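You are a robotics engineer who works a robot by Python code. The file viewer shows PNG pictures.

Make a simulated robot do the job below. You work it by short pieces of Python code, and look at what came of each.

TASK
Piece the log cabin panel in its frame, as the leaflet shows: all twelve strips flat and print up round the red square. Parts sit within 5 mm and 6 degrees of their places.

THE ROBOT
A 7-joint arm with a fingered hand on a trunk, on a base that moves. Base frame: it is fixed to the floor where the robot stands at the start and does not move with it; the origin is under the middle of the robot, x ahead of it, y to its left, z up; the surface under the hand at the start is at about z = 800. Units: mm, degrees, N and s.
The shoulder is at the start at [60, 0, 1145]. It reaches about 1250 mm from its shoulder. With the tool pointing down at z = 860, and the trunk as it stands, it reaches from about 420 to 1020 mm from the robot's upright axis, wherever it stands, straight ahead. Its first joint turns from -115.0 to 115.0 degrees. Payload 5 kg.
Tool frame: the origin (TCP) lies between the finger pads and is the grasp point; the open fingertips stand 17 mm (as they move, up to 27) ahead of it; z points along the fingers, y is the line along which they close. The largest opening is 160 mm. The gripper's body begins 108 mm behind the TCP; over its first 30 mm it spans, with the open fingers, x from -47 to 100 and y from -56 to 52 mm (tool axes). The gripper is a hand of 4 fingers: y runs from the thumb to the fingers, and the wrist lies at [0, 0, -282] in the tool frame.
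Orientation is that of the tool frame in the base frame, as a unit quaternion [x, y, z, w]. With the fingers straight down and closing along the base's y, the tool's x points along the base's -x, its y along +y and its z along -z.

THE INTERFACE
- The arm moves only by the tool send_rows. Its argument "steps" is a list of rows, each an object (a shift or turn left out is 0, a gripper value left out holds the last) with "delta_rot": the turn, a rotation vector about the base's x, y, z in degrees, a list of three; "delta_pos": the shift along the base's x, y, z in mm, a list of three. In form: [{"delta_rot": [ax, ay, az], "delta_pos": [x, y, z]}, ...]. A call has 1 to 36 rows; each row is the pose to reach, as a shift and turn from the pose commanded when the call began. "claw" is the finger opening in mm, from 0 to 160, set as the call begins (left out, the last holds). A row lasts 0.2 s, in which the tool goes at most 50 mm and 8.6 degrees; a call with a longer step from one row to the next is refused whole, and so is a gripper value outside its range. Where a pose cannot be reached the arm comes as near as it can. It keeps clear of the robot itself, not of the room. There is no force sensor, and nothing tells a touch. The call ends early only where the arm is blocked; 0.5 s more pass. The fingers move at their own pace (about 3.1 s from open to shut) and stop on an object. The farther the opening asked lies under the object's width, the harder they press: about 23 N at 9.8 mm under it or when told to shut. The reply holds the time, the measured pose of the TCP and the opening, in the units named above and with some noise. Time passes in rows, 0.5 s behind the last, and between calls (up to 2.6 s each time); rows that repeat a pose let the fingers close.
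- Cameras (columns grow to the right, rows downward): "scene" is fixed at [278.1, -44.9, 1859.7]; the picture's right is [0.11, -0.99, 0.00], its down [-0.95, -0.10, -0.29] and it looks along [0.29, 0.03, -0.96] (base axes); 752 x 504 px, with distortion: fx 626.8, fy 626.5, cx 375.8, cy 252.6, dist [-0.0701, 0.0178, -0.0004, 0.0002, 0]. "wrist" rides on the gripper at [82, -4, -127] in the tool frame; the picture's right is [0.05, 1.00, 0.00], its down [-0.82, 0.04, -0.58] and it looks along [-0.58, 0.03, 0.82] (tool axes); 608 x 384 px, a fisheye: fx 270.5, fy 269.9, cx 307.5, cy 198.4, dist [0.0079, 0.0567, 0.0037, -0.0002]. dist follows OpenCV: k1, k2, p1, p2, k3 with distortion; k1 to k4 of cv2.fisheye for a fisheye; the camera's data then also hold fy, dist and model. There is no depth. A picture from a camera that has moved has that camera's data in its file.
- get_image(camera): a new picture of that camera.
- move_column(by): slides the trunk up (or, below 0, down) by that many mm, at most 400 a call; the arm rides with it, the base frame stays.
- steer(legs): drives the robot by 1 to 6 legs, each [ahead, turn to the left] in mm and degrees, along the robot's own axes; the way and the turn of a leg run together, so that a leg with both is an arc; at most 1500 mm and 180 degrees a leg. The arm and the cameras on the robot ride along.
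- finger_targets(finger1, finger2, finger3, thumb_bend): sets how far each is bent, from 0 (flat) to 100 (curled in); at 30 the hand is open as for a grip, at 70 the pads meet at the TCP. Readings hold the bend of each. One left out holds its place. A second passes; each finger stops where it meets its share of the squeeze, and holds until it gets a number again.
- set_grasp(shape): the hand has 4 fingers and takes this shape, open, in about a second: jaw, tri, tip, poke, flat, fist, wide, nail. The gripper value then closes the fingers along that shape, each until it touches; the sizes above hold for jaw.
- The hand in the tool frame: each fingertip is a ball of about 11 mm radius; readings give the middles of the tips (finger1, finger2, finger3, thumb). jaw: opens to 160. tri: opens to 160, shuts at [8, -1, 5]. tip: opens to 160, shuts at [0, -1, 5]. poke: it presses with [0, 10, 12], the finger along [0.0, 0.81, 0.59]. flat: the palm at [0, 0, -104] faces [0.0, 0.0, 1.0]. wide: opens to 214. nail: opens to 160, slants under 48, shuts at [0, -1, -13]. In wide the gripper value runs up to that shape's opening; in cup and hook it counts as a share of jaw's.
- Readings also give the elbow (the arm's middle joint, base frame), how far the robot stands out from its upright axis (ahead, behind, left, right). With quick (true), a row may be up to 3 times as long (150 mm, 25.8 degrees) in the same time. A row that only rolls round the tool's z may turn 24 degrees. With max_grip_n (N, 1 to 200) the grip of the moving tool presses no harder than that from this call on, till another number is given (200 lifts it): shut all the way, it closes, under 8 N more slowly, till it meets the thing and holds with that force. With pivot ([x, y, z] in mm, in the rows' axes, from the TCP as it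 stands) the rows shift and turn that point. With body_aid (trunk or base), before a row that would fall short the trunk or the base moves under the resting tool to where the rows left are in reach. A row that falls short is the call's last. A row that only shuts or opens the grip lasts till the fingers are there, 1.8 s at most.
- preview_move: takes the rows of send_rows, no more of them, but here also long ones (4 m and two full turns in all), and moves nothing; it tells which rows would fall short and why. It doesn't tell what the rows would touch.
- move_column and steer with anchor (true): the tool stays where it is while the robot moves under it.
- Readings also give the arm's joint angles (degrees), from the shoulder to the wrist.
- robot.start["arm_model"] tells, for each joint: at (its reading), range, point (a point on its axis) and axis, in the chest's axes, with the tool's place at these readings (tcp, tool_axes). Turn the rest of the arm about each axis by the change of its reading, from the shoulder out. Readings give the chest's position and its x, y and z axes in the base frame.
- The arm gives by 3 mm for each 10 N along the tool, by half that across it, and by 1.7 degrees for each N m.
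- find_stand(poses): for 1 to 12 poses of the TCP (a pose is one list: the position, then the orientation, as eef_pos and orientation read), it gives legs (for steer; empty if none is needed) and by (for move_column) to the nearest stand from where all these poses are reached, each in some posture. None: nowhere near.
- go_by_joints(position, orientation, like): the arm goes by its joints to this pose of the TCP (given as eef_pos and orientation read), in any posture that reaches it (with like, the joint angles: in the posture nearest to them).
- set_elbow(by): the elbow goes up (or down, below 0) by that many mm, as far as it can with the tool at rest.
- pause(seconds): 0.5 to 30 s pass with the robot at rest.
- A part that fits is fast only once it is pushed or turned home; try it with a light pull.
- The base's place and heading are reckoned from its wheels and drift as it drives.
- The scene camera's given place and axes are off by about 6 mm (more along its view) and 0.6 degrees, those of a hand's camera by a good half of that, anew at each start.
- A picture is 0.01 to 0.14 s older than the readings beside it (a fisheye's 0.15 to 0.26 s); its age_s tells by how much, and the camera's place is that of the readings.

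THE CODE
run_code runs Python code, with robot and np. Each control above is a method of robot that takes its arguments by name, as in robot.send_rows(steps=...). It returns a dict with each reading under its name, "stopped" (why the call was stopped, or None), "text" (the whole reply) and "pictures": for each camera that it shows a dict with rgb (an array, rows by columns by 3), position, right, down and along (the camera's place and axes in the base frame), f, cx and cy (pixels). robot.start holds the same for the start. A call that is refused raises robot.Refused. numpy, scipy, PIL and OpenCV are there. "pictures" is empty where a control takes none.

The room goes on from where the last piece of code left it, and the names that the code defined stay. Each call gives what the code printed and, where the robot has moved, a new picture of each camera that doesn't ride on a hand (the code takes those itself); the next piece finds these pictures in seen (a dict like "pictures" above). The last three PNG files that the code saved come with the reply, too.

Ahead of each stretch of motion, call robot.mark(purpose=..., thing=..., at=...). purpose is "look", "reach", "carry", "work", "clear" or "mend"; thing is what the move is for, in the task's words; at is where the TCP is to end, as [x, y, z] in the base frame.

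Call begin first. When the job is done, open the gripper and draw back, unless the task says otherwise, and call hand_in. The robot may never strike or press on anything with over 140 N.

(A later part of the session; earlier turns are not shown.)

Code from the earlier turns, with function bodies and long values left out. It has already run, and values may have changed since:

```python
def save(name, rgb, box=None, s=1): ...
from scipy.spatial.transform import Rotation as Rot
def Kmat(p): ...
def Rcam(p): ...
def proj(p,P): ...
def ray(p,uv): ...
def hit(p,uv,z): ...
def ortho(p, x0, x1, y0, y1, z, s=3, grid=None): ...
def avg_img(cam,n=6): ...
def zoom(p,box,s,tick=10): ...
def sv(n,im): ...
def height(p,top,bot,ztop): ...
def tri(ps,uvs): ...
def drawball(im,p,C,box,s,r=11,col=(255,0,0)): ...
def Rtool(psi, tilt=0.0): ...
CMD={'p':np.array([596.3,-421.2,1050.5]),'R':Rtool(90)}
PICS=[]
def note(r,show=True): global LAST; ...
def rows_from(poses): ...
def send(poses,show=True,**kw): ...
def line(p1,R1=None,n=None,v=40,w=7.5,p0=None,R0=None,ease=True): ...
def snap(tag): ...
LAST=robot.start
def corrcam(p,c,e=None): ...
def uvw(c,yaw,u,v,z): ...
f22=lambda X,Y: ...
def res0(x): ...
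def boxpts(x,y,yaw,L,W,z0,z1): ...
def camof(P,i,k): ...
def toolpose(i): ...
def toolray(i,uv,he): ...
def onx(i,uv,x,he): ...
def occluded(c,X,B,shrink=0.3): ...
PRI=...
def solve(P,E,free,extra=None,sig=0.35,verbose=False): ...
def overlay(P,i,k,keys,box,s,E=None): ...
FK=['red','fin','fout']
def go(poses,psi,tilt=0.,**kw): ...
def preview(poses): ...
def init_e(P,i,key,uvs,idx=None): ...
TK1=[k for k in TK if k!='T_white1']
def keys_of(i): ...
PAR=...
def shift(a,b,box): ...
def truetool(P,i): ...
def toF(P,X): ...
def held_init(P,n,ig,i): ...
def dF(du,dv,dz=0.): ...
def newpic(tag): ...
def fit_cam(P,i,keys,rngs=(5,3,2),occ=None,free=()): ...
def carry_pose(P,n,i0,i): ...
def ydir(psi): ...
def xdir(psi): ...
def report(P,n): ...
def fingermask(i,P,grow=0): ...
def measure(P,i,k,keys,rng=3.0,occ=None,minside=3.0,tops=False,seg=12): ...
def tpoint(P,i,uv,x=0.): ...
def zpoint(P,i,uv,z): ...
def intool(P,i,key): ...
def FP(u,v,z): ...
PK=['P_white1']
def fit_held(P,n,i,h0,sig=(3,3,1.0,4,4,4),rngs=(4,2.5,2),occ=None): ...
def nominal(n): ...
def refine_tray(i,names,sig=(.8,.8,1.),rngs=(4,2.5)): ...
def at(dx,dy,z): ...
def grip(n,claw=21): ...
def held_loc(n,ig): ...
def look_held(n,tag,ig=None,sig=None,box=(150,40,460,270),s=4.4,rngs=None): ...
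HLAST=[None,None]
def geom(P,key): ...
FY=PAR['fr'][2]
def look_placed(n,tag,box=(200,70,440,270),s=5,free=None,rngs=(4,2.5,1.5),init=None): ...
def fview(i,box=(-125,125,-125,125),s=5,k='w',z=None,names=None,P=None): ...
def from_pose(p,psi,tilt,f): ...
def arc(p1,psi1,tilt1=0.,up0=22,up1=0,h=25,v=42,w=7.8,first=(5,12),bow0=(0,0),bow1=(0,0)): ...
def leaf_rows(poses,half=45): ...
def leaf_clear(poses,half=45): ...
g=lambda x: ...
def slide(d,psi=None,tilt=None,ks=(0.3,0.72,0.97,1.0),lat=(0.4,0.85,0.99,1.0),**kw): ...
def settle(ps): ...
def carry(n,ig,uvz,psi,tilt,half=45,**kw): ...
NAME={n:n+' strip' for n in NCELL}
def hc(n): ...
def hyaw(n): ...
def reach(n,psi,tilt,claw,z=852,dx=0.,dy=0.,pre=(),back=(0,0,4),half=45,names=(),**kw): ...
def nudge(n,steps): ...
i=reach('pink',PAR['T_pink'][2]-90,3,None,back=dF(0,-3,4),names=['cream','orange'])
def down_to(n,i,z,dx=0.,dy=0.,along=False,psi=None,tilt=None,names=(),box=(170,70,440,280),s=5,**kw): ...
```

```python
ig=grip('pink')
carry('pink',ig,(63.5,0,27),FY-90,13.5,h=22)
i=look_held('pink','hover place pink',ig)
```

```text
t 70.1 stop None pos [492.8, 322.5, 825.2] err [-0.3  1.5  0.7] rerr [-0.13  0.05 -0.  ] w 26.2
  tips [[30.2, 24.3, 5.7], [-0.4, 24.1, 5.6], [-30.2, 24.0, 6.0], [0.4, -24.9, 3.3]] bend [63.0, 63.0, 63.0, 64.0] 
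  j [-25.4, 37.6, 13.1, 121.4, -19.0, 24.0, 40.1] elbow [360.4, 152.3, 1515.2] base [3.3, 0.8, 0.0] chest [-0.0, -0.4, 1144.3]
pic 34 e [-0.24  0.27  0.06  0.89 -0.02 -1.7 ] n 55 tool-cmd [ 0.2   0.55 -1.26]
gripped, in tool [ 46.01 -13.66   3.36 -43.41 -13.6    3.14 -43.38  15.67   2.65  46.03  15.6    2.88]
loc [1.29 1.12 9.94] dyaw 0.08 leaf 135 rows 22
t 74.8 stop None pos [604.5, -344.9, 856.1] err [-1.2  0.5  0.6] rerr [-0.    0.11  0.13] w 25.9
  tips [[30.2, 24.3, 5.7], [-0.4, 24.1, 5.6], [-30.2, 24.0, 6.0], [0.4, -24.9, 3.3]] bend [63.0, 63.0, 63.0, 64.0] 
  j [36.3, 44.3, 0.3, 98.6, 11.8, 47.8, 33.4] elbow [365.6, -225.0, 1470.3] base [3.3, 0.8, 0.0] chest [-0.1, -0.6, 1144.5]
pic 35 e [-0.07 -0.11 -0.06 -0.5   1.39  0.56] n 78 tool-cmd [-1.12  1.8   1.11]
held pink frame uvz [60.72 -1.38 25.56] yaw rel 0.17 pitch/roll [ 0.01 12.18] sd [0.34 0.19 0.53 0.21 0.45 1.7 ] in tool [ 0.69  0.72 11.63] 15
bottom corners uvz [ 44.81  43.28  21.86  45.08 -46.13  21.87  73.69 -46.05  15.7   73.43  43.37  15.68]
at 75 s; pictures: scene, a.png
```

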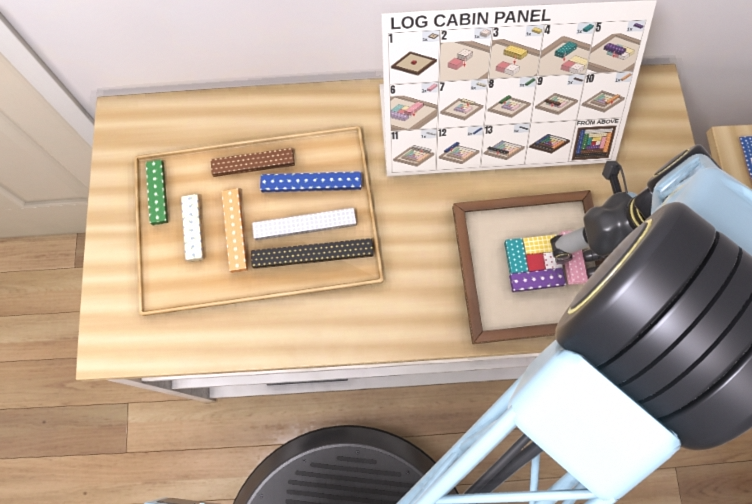

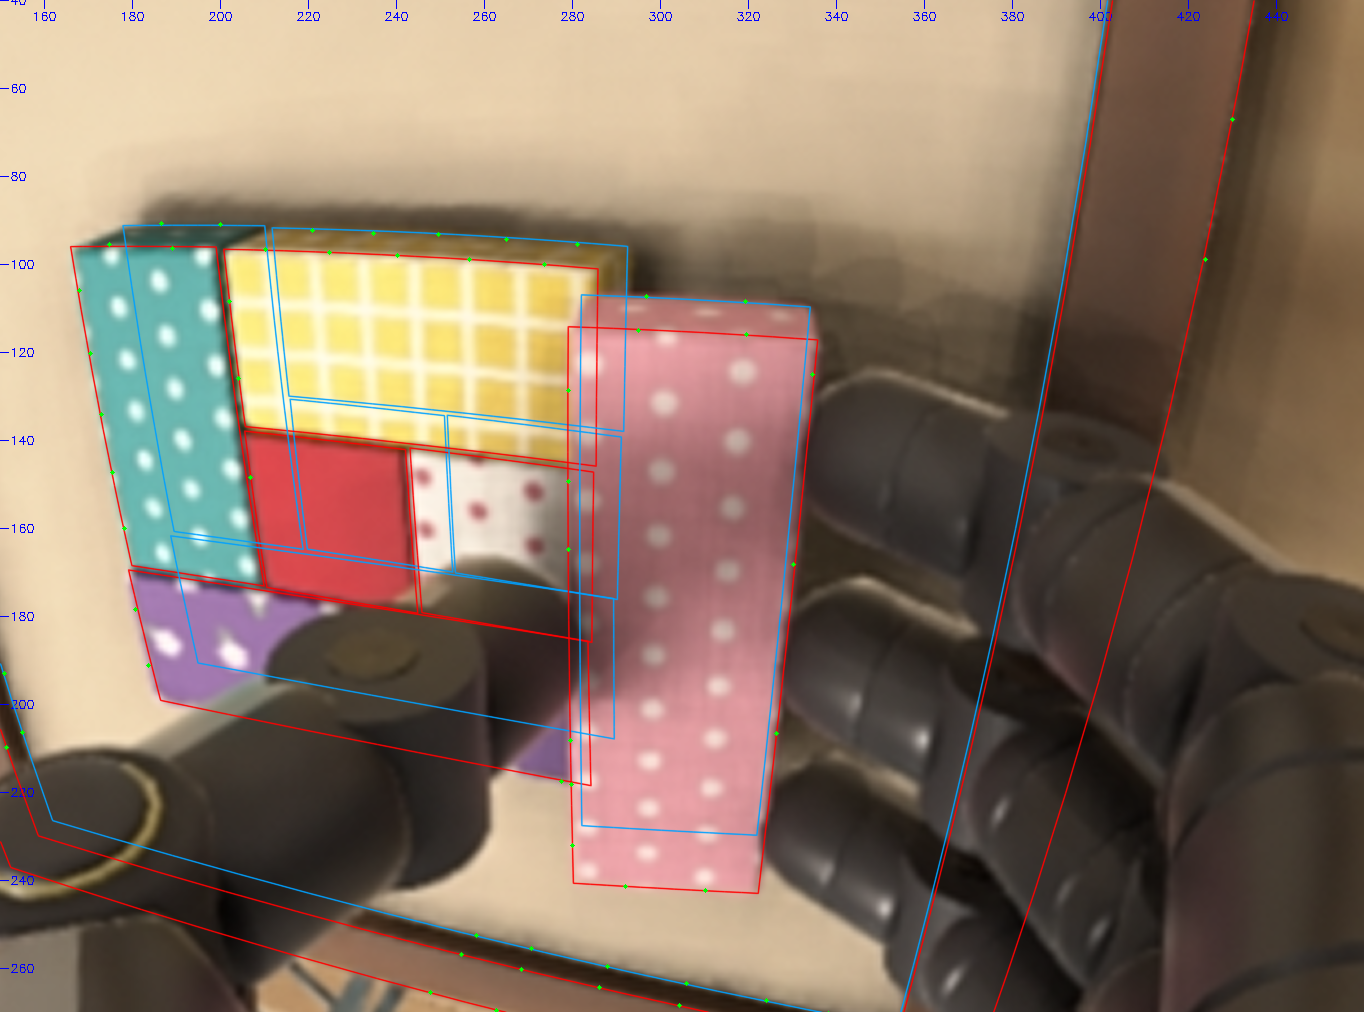

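```python
c=hc('pink'); slide(dF(61.5-c[0],0-c[1],13.9-c[2]),psi=CMD['psi']-hyaw('pink'),lat=(0.6,1,1,1))
i=look_held('pink','low pink',box=(160,80,420,260),s=5)
```

```text
t 75.9 stop None pos [606.5, -344.0, 845.5] err [-0.7  1.9  1.7] rerr [0.01 0.02 0.06] w 26.0
  tips [[30.2, 24.3, 5.7], [-0.4, 24.1, 5.6], [-30.2, 24.0, 6.0], [0.4, -24.9, 3.3]] bend [63.0, 63.0, 63.0, 64.0] 
  j [36.3, 45.4, 0.3, 98.2, 12.1, 47.2, 33.3] elbow [369.9, -225.7, 1465.7] base [3.3, 0.8, 0.0] chest [-0.1, -0.7, 1144.5]
pic 36 e [ 0.25  0.02 -0.36 -1.32  0.44 -0.52] n 77 tool-cmd [-0.94  1.99  2.03]
held pink frame uvz [61.42  0.19 14.77] yaw rel 0.1 pitch/roll [-0.11 11.89] sd [0.25 0.13 0.39 0.2  0.36 0.89] in tool [ 0.65  0.78 11.66] 15
bottom corners uvz [ 45.59  44.87  11.09  45.75 -44.54  10.92  74.39 -44.48   4.89  74.24  44.93   5.05]
at 76 s; pictures: scene, a.png
```

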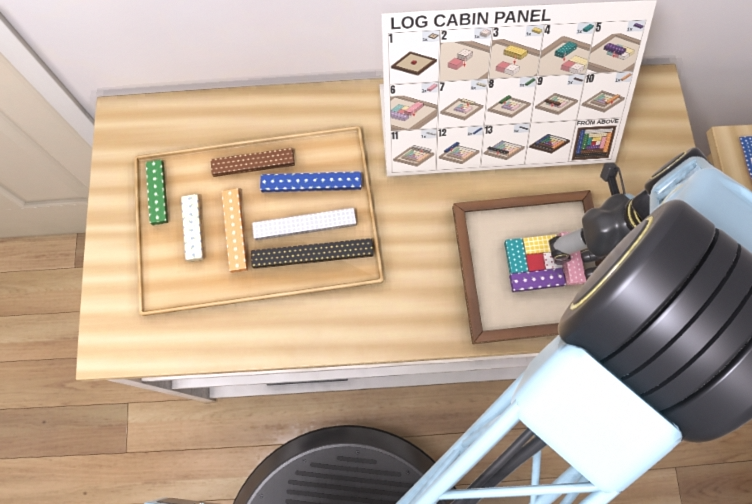

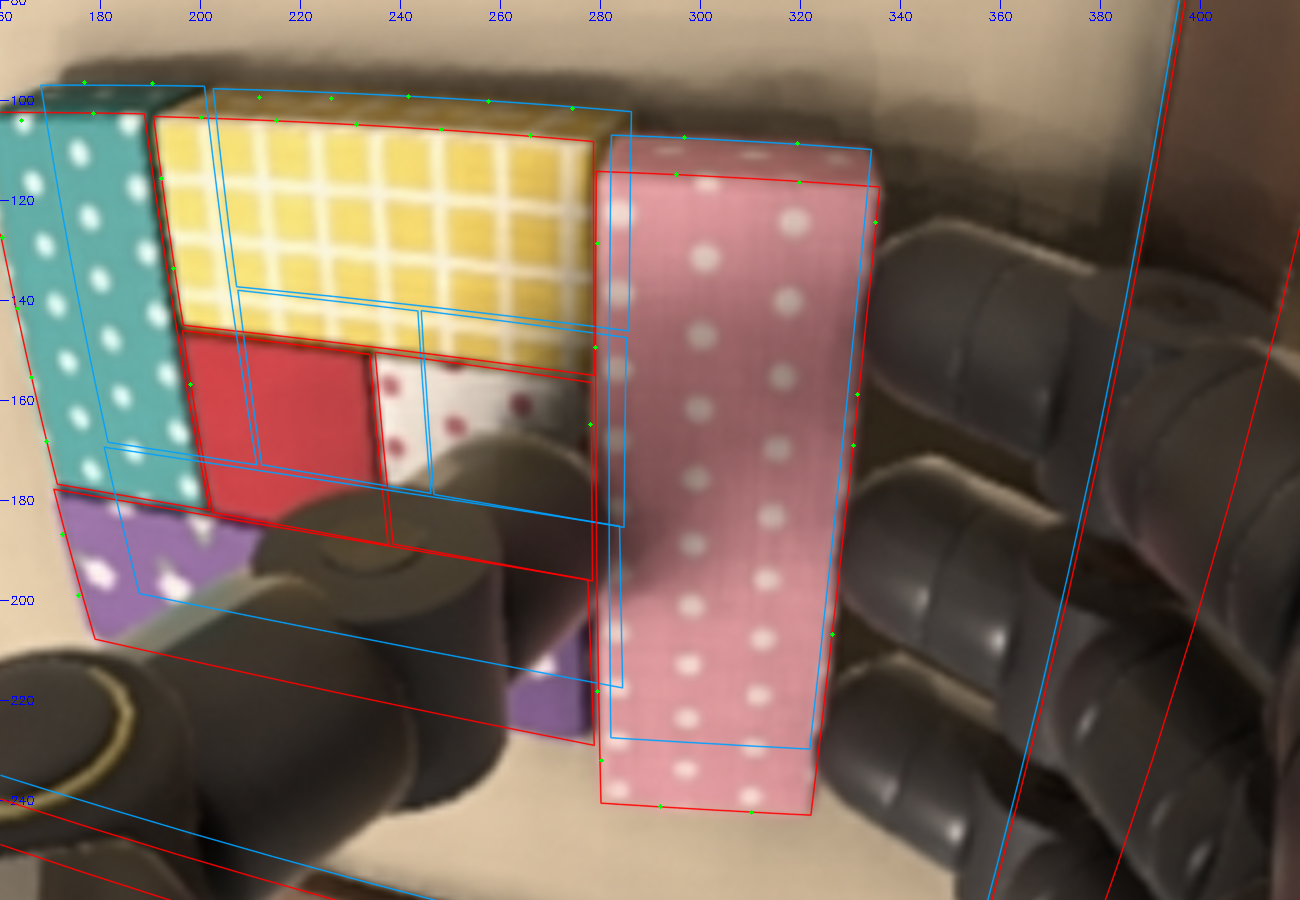

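```python
def release(n,claw=35,box=(-65,110,-70,70),s=7):
    robot.mark(purpose='clear',thing=NAME[n],at=[float(x) for x in CMD['p']])
    go([(CMD['p'],CMD['R'])],CMD['psi'],CMD['tilt'],claw=claw)
    i=newpic('dropped '+n); PAR['P_'+n]=nominal(n)
    if 'P_'+n not in PK: PK.append('P_'+n)
    fit_cam(PAR,i,FK,occ=PK); sv('c.png',fview(i,box,s)); return i
i=release('pink')
```

```text
t 77.4 stop None pos [607.7, -343.7, 843.0] err [ 0.5  2.2 -0.8] rerr [ 0.    0.06 -0.28] w 34.9
  tips [[30.3, 27.4, 7.4], [-0.3, 27.2, 6.0], [-29.8, 27.1, 5.8], [0.0, -30.9, 4.4]] bend [61.0, 62.0, 62.0, 61.0] 
  j [36.3, 45.5, 0.3, 98.3, 12.1, 46.9, 33.5] elbow [374.4, -226.9, 1464.4] base [3.3, 0.8, 0.0] chest [-0.0, -0.7, 1144.5]
pic 37 e [ 0.2  -0.02 -0.08 -0.68 -0.2   0.15] n 57 tool-cmd [-0.55  1.57  0.81]
at 77 s; pictures: scene, c.png
```

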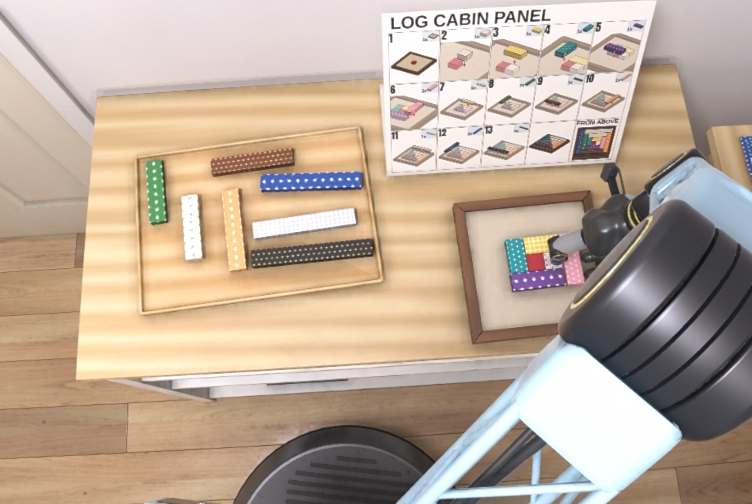

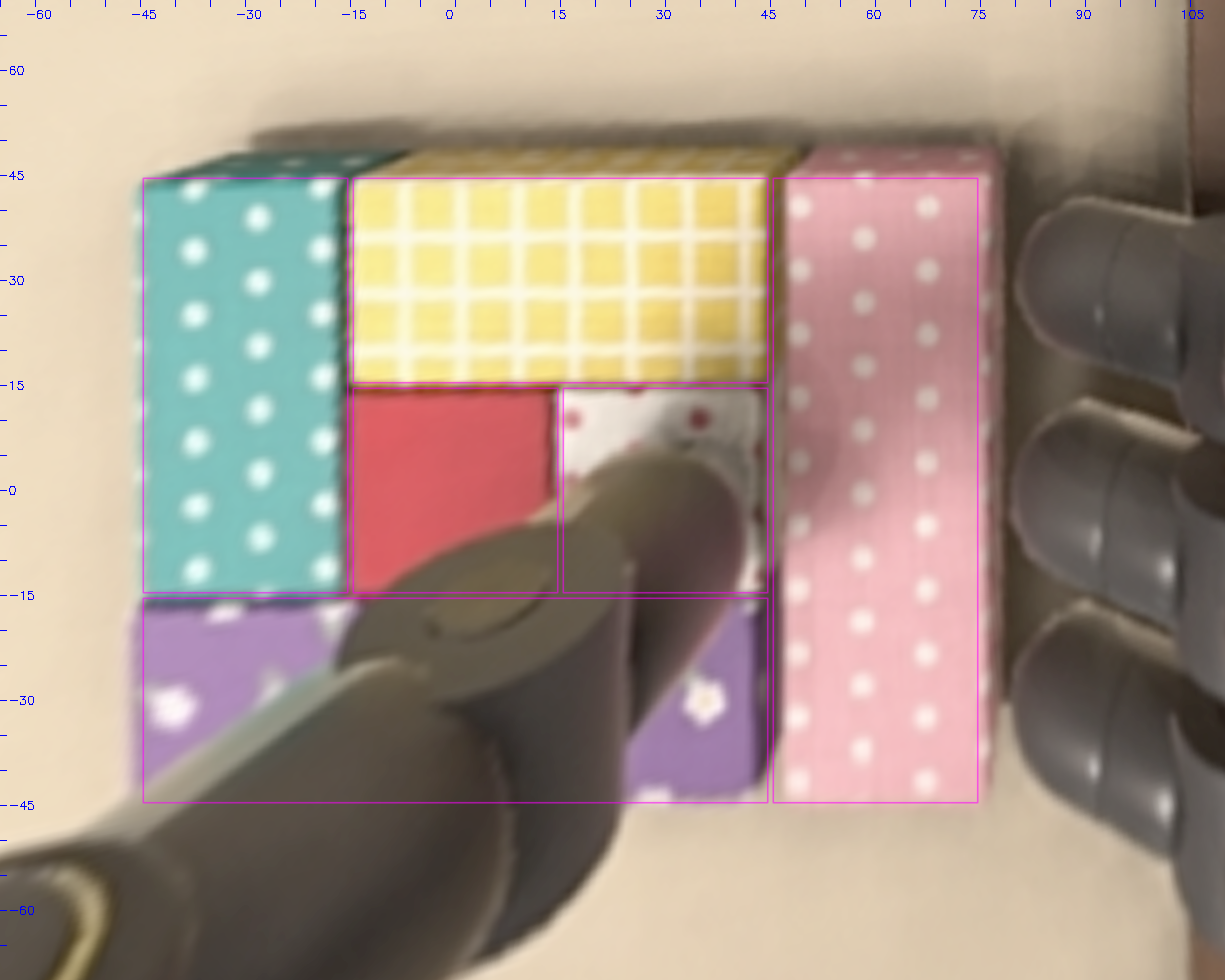

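```python
i=nudge('pink',[(-3.5,0,0.6),(-5.2,0,0.6),(-5.3,0,0.6)])
sv('a.png',fview(i,(-65,110,-70,70),7))
# the cream strip may have been moved by the fingers
for rng in (3,2,1.5):
    Es=measure(PAR,i,'s',TK1,rng); Q,_=solve(PAR,Es,['T_cream']); print(Q['T_cream'],PAR['T_cream']); PAR['T_cream']=Q['T_cream']
sv('b.png',overlay(PAR,i,'s',TK1,(130,130,300,310),5,Es))
```

```text
t 78.3 stop None pos [606.6, -340.8, 845.2] err [ 0.5 -0.1  0.8] rerr [-0.11  0.05 -0.28] w 35.1
  tips [[30.3, 27.4, 7.4], [0.8, 27.6, 6.4], [-30.2, 27.9, 6.1], [0.0, -30.9, 4.4]] bend [61.0, 61.0, 61.0, 61.0] 
  j [36.0, 45.1, 0.3, 98.9, 12.2, 46.6, 33.6] elbow [367.7, -225.4, 1465.3] base [3.3, 0.8, 0.0] chest [0.1, -0.8, 1144.5]
pic 38 e [-0.02 -0.07  0.01 -0.58 -0.08  1.63] n 56 tool-cmd [-1.78  0.64  0.72]
[600.69 316.61  15.01] [597.12 315.01  14.56]
[600.71 316.64  15.03] [600.69 316.61  15.01]
[600.71 316.63  15.03] [600.71 316.64  15.03]
at 78 s; pictures: scene, a.png, b.png
```

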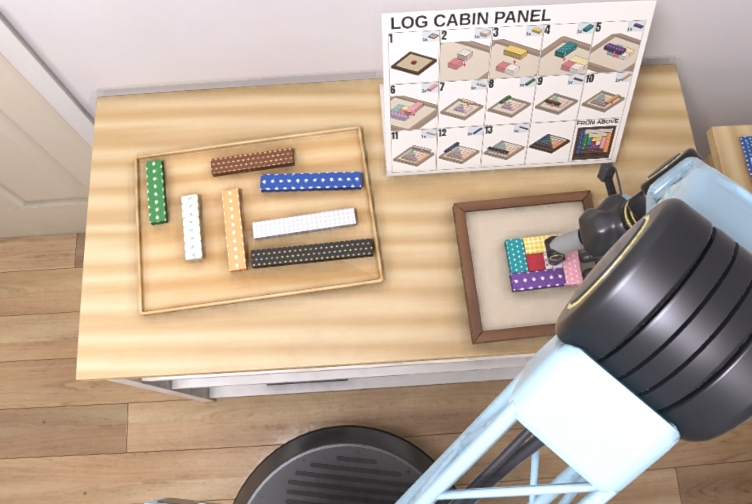

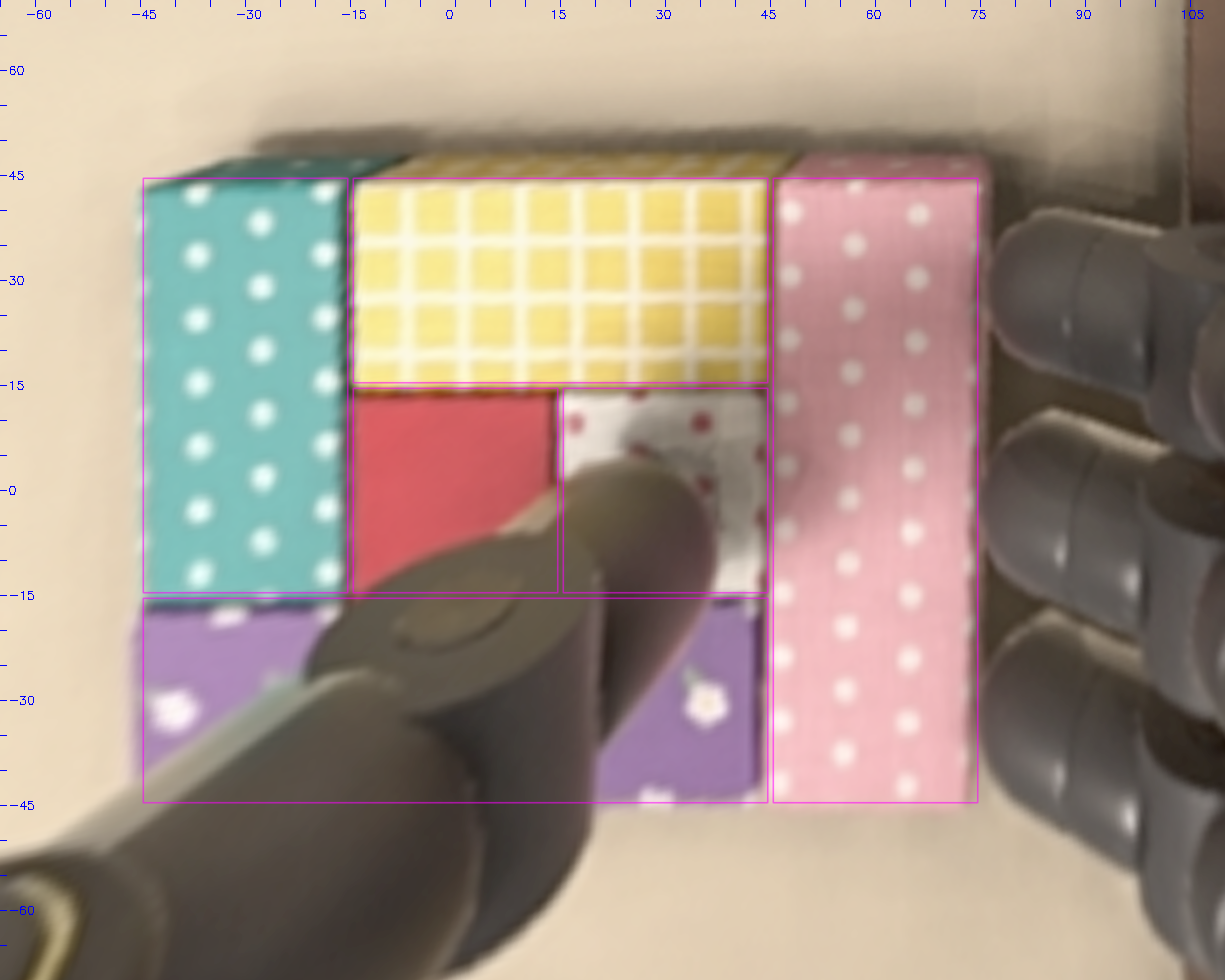

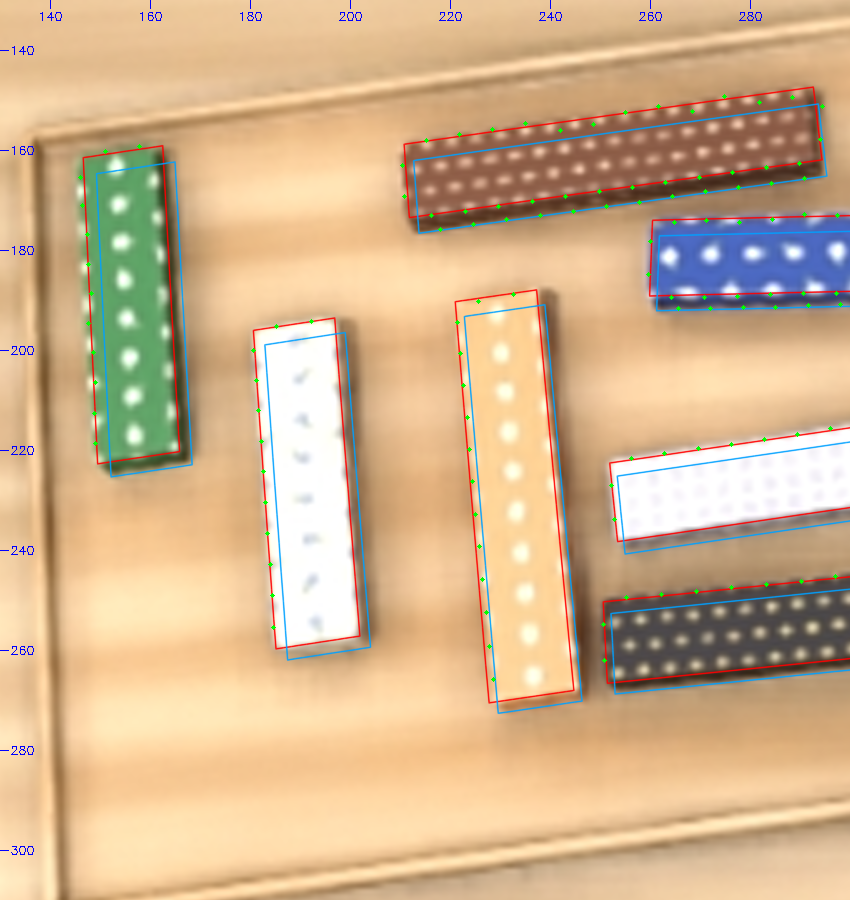

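```python
PAR['P_pink']=np.r_[FP(59.5,0,0)[:2],FY-1.0]
i=reach('cream',PAR['T_cream'][2]-90,0,None,back=dF(2,0,4),names=['green','orange'],dy=0.5)
```

```text
leaf 99 rows 21
t 82.8 stop None pos [600.0, 316.1, 852.2] err [-0.7 -0.4  0.2] rerr [ 0.    0.   -0.32] w 35.4
  tips [[30.3, 27.4, 7.4], [0.8, 27.6, 6.4], [-30.2, 27.9, 6.1], [0.0, -30.9, 4.4]] bend [61.0, 61.0, 61.0, 61.0] 
  j [-35.1, 39.4, -6.1, 109.3, 7.4, 31.7, 99.4] elbow [346.5, 196.9, 1504.6] base [3.3, 0.8, 0.0] chest [-0.2, -0.4, 1144.6]
pic 39 e [ 0.3  -0.05  0.12  0.42  1.44 -0.92] n 143 tool-cmd [-0.56  1.88 -0.87]
pic 39 e [ 0.11 -0.02  0.24  0.78  1.46  0.16] n 136 tool-cmd [-0.18  2.48  0.09]
T_cream [600.71 316.63  15.03] [601.09 317.05  14.43] in tool [ 59.8  -12.52 -59.68 -12.69 -59.72  16.58  59.76  16.75]
T_green [660.88 392.85  14.79] [661.8  395.14  15.39] in tool [137.88 -73.91  18.42 -72.08  18.86 -42.82 138.33 -44.65]
T_orange [604.03 242.94  14.63] [604.48 241.92  14.65] in tool [ 59.23  60.78 -90.32  61.16 -90.25  90.43  59.31  90.06]
at 83 s; pictures: scene, c.png
```

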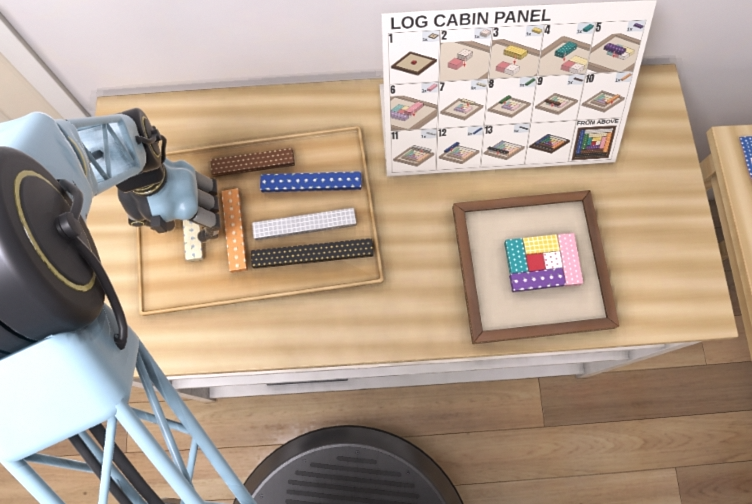

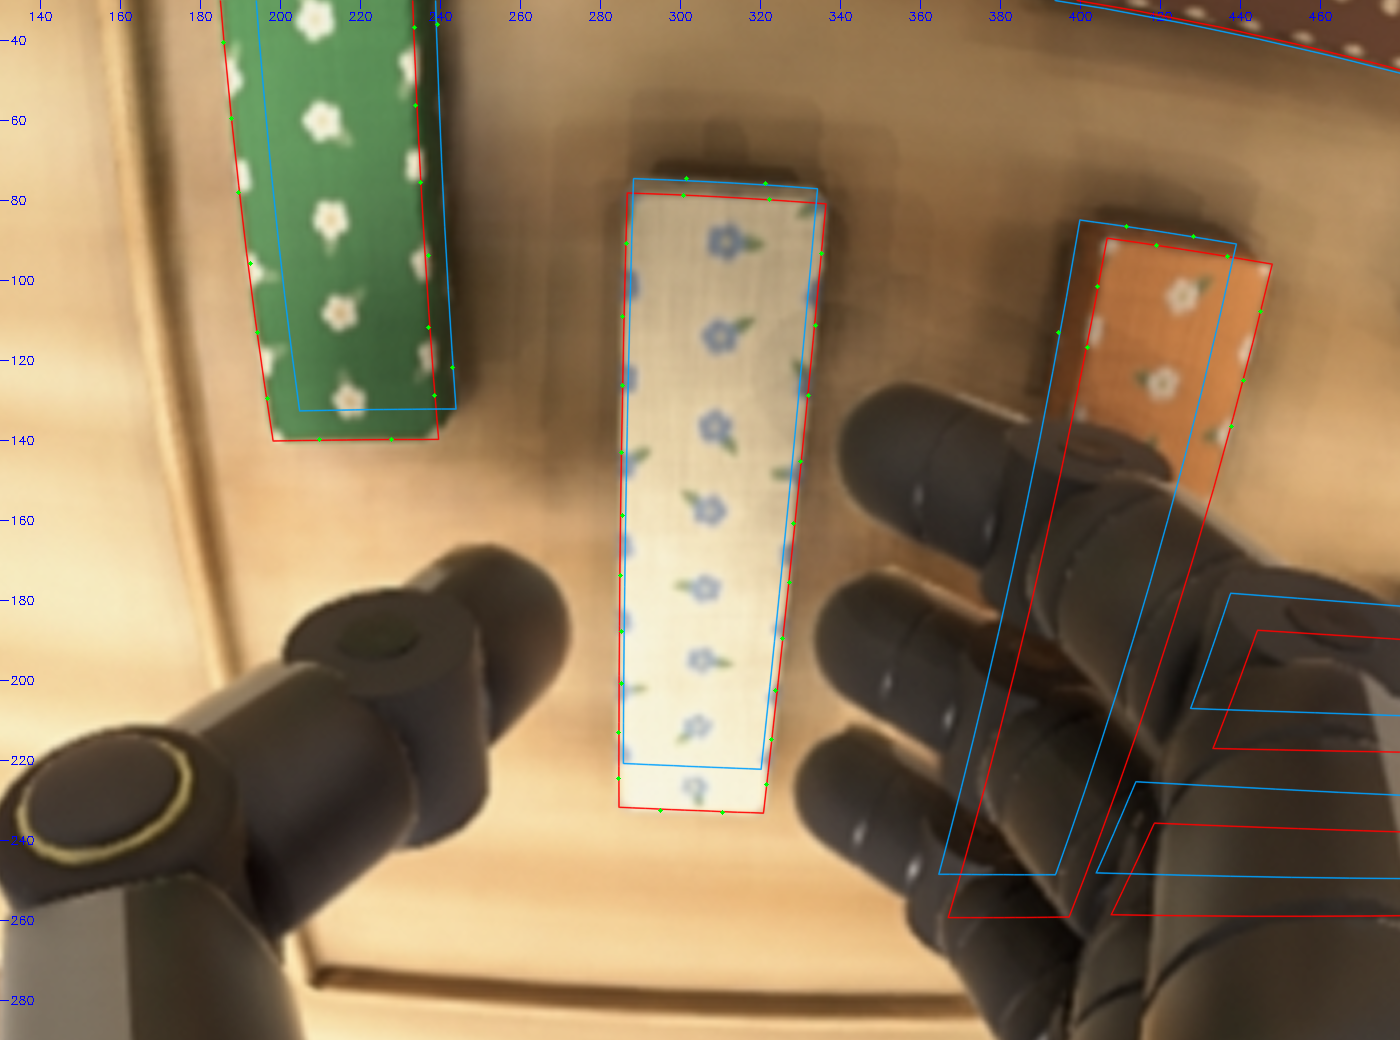

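```python
def grip(n,claw=21):
    j=len(PICS)-1
    go([(CMD['p'],CMD['R'])],CMD['psi'],CMD['tilt'],claw=claw)
    ig=newpic('grip '+n); k='T_'+n; PRI[k]=(PAR[k].copy(),np.array([2,2,2.])); fit_cam(PAR,ig,TK1,rngs=(4,2.5,1.5),free=[k]); PRI.pop(k)
    print('gripped, in tool',intool(PAR,ig,k).ravel()); TK1.remove(k)
    assert 23<LAST['gripper_width']<31
    return ig
j=down_to('cream',i,824.4)
assert truetool(PAR,j)[0][2]<827.5
ig=grip('cream')
carry('cream',ig,(15,63,27),FY,13.5,h=22)
i=look_held('cream','hover place cream',ig)
```

```text
t 84.3 stop None pos [602.0, 316.3, 825.6] err [0.9 0.7 1.2] rerr [0.1  0.13 0.02] w 35.4
  tips [[30.3, 27.4, 7.4], [0.8, 27.6, 6.4], [-30.2, 27.9, 6.1], [0.0, -30.9, 4.4]] bend [61.0, 61.0, 61.0, 61.0] 
  j [-34.7, 41.9, -5.6, 109.2, 8.0, 29.3, 98.8] elbow [361.6, 206.3, 1486.4] base [3.3, 0.8, 0.0] chest [-0.0, -0.3, 1144.6]
pic 40 e [-0.12 -0.16  0.22 -0.46  1.18  0.63] n 117 tool-cmd [0.   2.25 0.93]
pic 40 e [-0.09 -0.16  0.21 -0.44  1.35  0.55] n 117 tool-cmd [0.02 2.34 0.87]
T_cream [601.09 317.05  14.43] [601.2  317.2   14.54] in tool [ 59.65 -13.83 -59.84 -13.83 -59.84  15.44  59.65  15.44]
true [601.11 317.99 825.27] top z in tool [4.93 5.28 5.16 4.82]
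t 85.6 stop None pos [602.0, 316.3, 825.6] err [0.9 0.7 1.2] rerr [0.11 0.01 0.02] w 27.2
  tips [[30.1, 22.8, 6.0], [-0.1, 22.7, 5.7], [-29.9, 23.8, 5.8], [0.3, -26.2, 4.0]] bend [64.0, 64.0, 64.0, 63.0] 
  j [-34.7, 41.9, -5.7, 109.2, 7.9, 29.3, 98.8] elbow [362.8, 203.7, 1484.4] base [3.3, 0.8, 0.0] chest [-0.0, -0.3, 1144.6]
pic 41 e [-0.12 -0.2   0.21 -0.31  1.94  0.43] n 113 tool-cmd [0.07 2.98 0.89]
gripped, in tool [ 59.08 -15.62   4.94 -60.39 -14.3    5.34 -60.07  14.97   5.21  59.41  13.65   4.81]
loc [-0.47 -0.3  12.01] dyaw 0.57 leaf 61 rows 20
t 90.0 stop None pos [664.8, -283.0, 858.3] err [ 3.3 -0.5  1.2] rerr [ 0.05  0.3  -0.15] w 26.4
  tips [[30.8, 21.9, 6.0], [-0.1, 22.7, 5.7], [-29.9, 23.8, 5.8], [0.3, -26.2, 4.0]] bend [64.0, 64.0, 64.0, 63.0] 
  j [30.3, 47.2, 11.9, 93.4, -19.8, 53.7, -18.5] elbow [405.1, -190.4, 1453.1] base [3.3, 0.8, 0.0] chest [-0.0, -0.5, 1144.6]
pic 42 e [-0.09  0.06 -0.1   0.1  -0.18  0.44] n 72 tool-cmd [ 1.56 -0.27  2.03]
held cream frame uvz [15.52 63.97 28.03] yaw rel -0.05 pitch/roll [ 0.35 13.89] sd [0.19 0.25 0.47 0.16 0.37 1.76] in tool [-0.46 -0.74 12.12] 20
bottom corners uvz [-44.22  48.15  24.44  75.26  48.04  25.18  75.33  76.46  18.15 -44.15  76.57  17.42]
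at 90 s; pictures: scene, c.png, a.png
```

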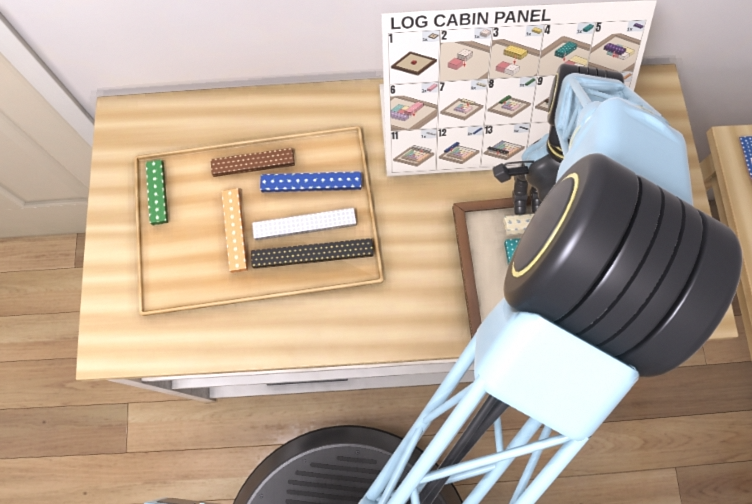

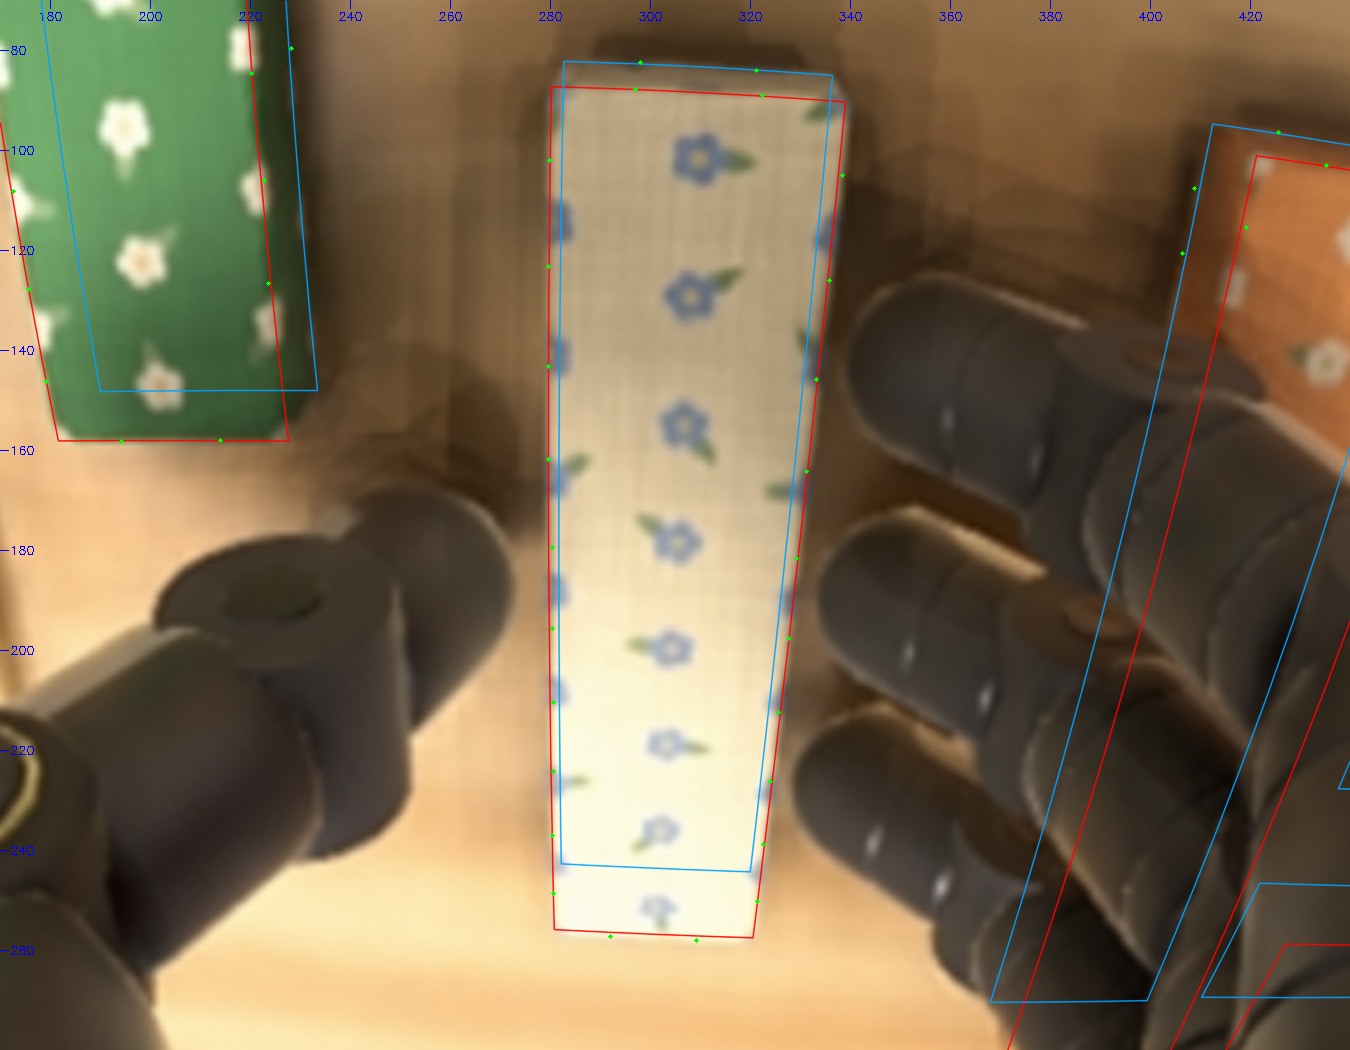

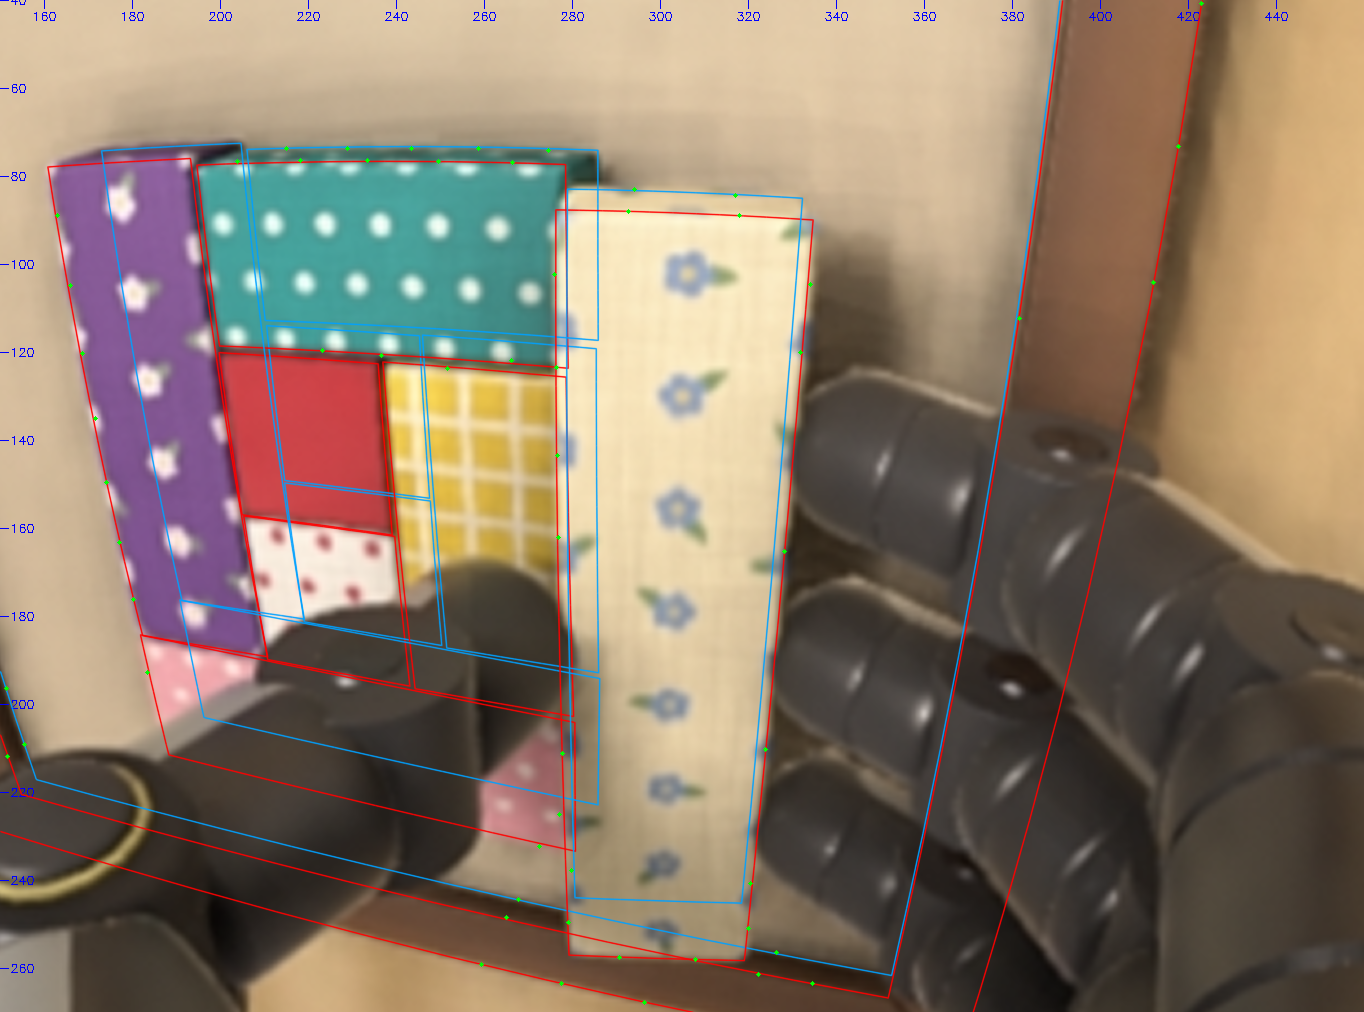

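```python
def lower(n,u,v,z,box=(160,60,420,280),s=5,**kw):
    c=hc(n); slide(dF(u-c[0],v-c[1],z-c[2]),psi=CMD['psi']-hyaw(n),lat=(0.6,1,1,1),**kw)
    return look_held(n,'low '+n,box=box,s=s)
i=lower('cream',14.8,62.0,14.5)
```

```text
t 91.1 stop None pos [659.5, -281.0, 845.7] err [0.1 1.2 2.1] rerr [-0.23  0.34 -0.42] w 26.4
  tips [[29.8, 22.7, 6.0], [-0.1, 22.7, 5.7], [-29.9, 23.8, 5.8], [0.8, -25.0, 2.7]] bend [64.0, 64.0, 64.0, 63.0] 
  j [29.9, 47.9, 11.3, 94.0, -20.2, 52.3, -17.8] elbow [408.1, -190.7, 1446.2] base [3.3, 0.8, 0.0] chest [-0.1, -0.5, 1144.7]
pic 43 e [-0.04  0.08 -0.09 -0.1  -0.55  0.71] n 83 tool-cmd [0.88 0.97 3.07]
held cream frame uvz [13.32 61.86 15.49] yaw rel -0.47 pitch/roll [ 1.82 14.11] sd [0.15 0.25 0.43 0.19 0.63 0.98] in tool [-0.26 -0.44 12.11] 16
bottom corners uvz [-46.42  46.46  10.43  73.    45.48  14.23  73.46  73.87   7.1  -45.96  74.85   3.3 ]
at 91 s; pictures: scene, a.png
```

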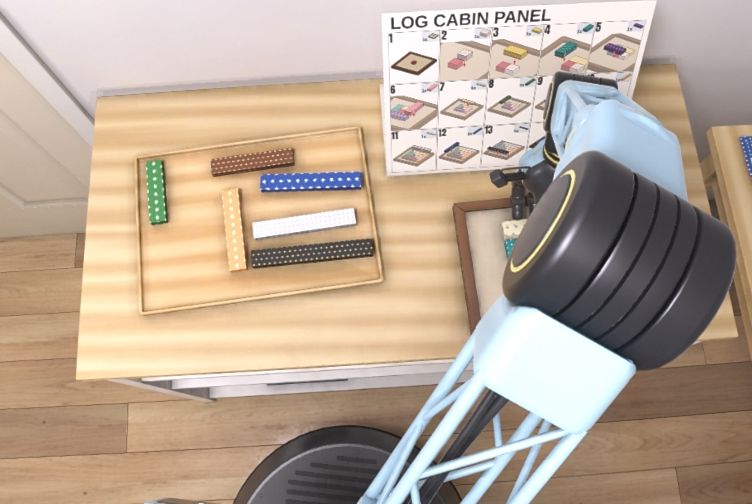

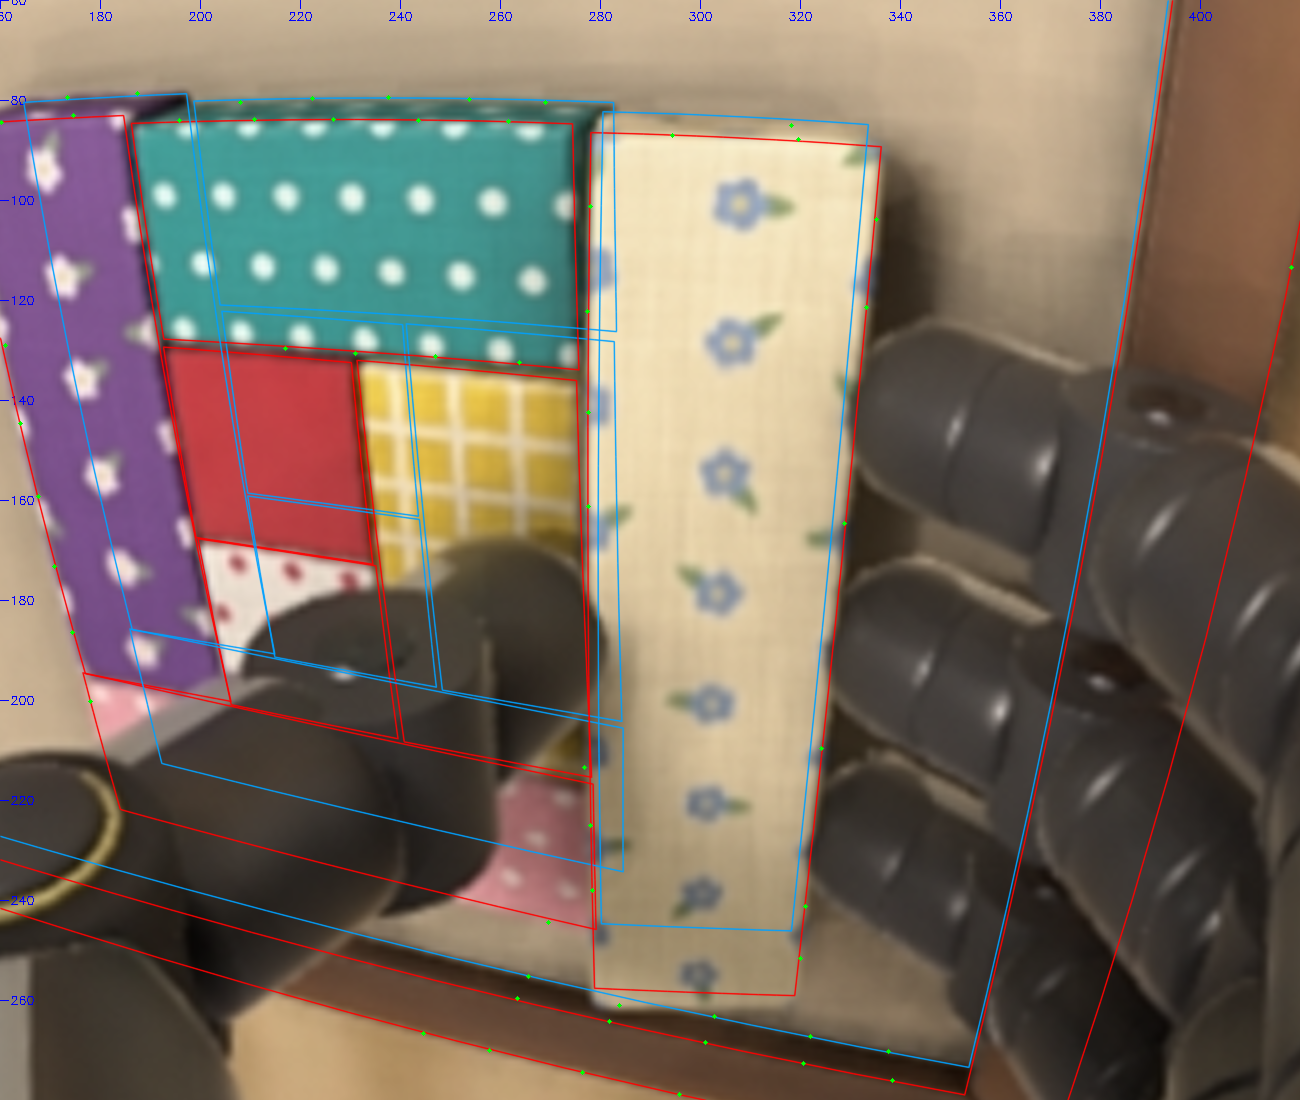

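```python
h=PAR['H_cream'].copy(); h[4]=3.5
E=fit_held(PAR,'cream',i,h,sig=(1,1,1,2,4,2),rngs=(3.5,2,1.5)); HLAST[:]=[i,PAR['H_cream'].copy()]
print(toF(PAR,geom(PAR,'H_cream'))[4:])
sv('a.png',overlay(PAR,i,'w',['H_cream','P_pink','P_yellow'],(230,180,350,280),10,E)); sv('b.png',zoom(PICS[i]['w'],(230,180,350,280),10))
```

```text
held cream frame uvz [13.79 61.85 16.2 ] yaw rel 0.09 pitch/roll [ 4.07 15.4 ] sd [0.17 0.25 0.46 0.15 0.41 1.59] in tool [-0.72 -0.6  11.43] 19
[[-45.58  45.81   9.16]
 [ 73.6   46.    17.64]
 [ 74.11  74.22   9.89]
 [-45.07  74.03   1.4 ]]
at 91 s; pictures: a.png, b.png
```

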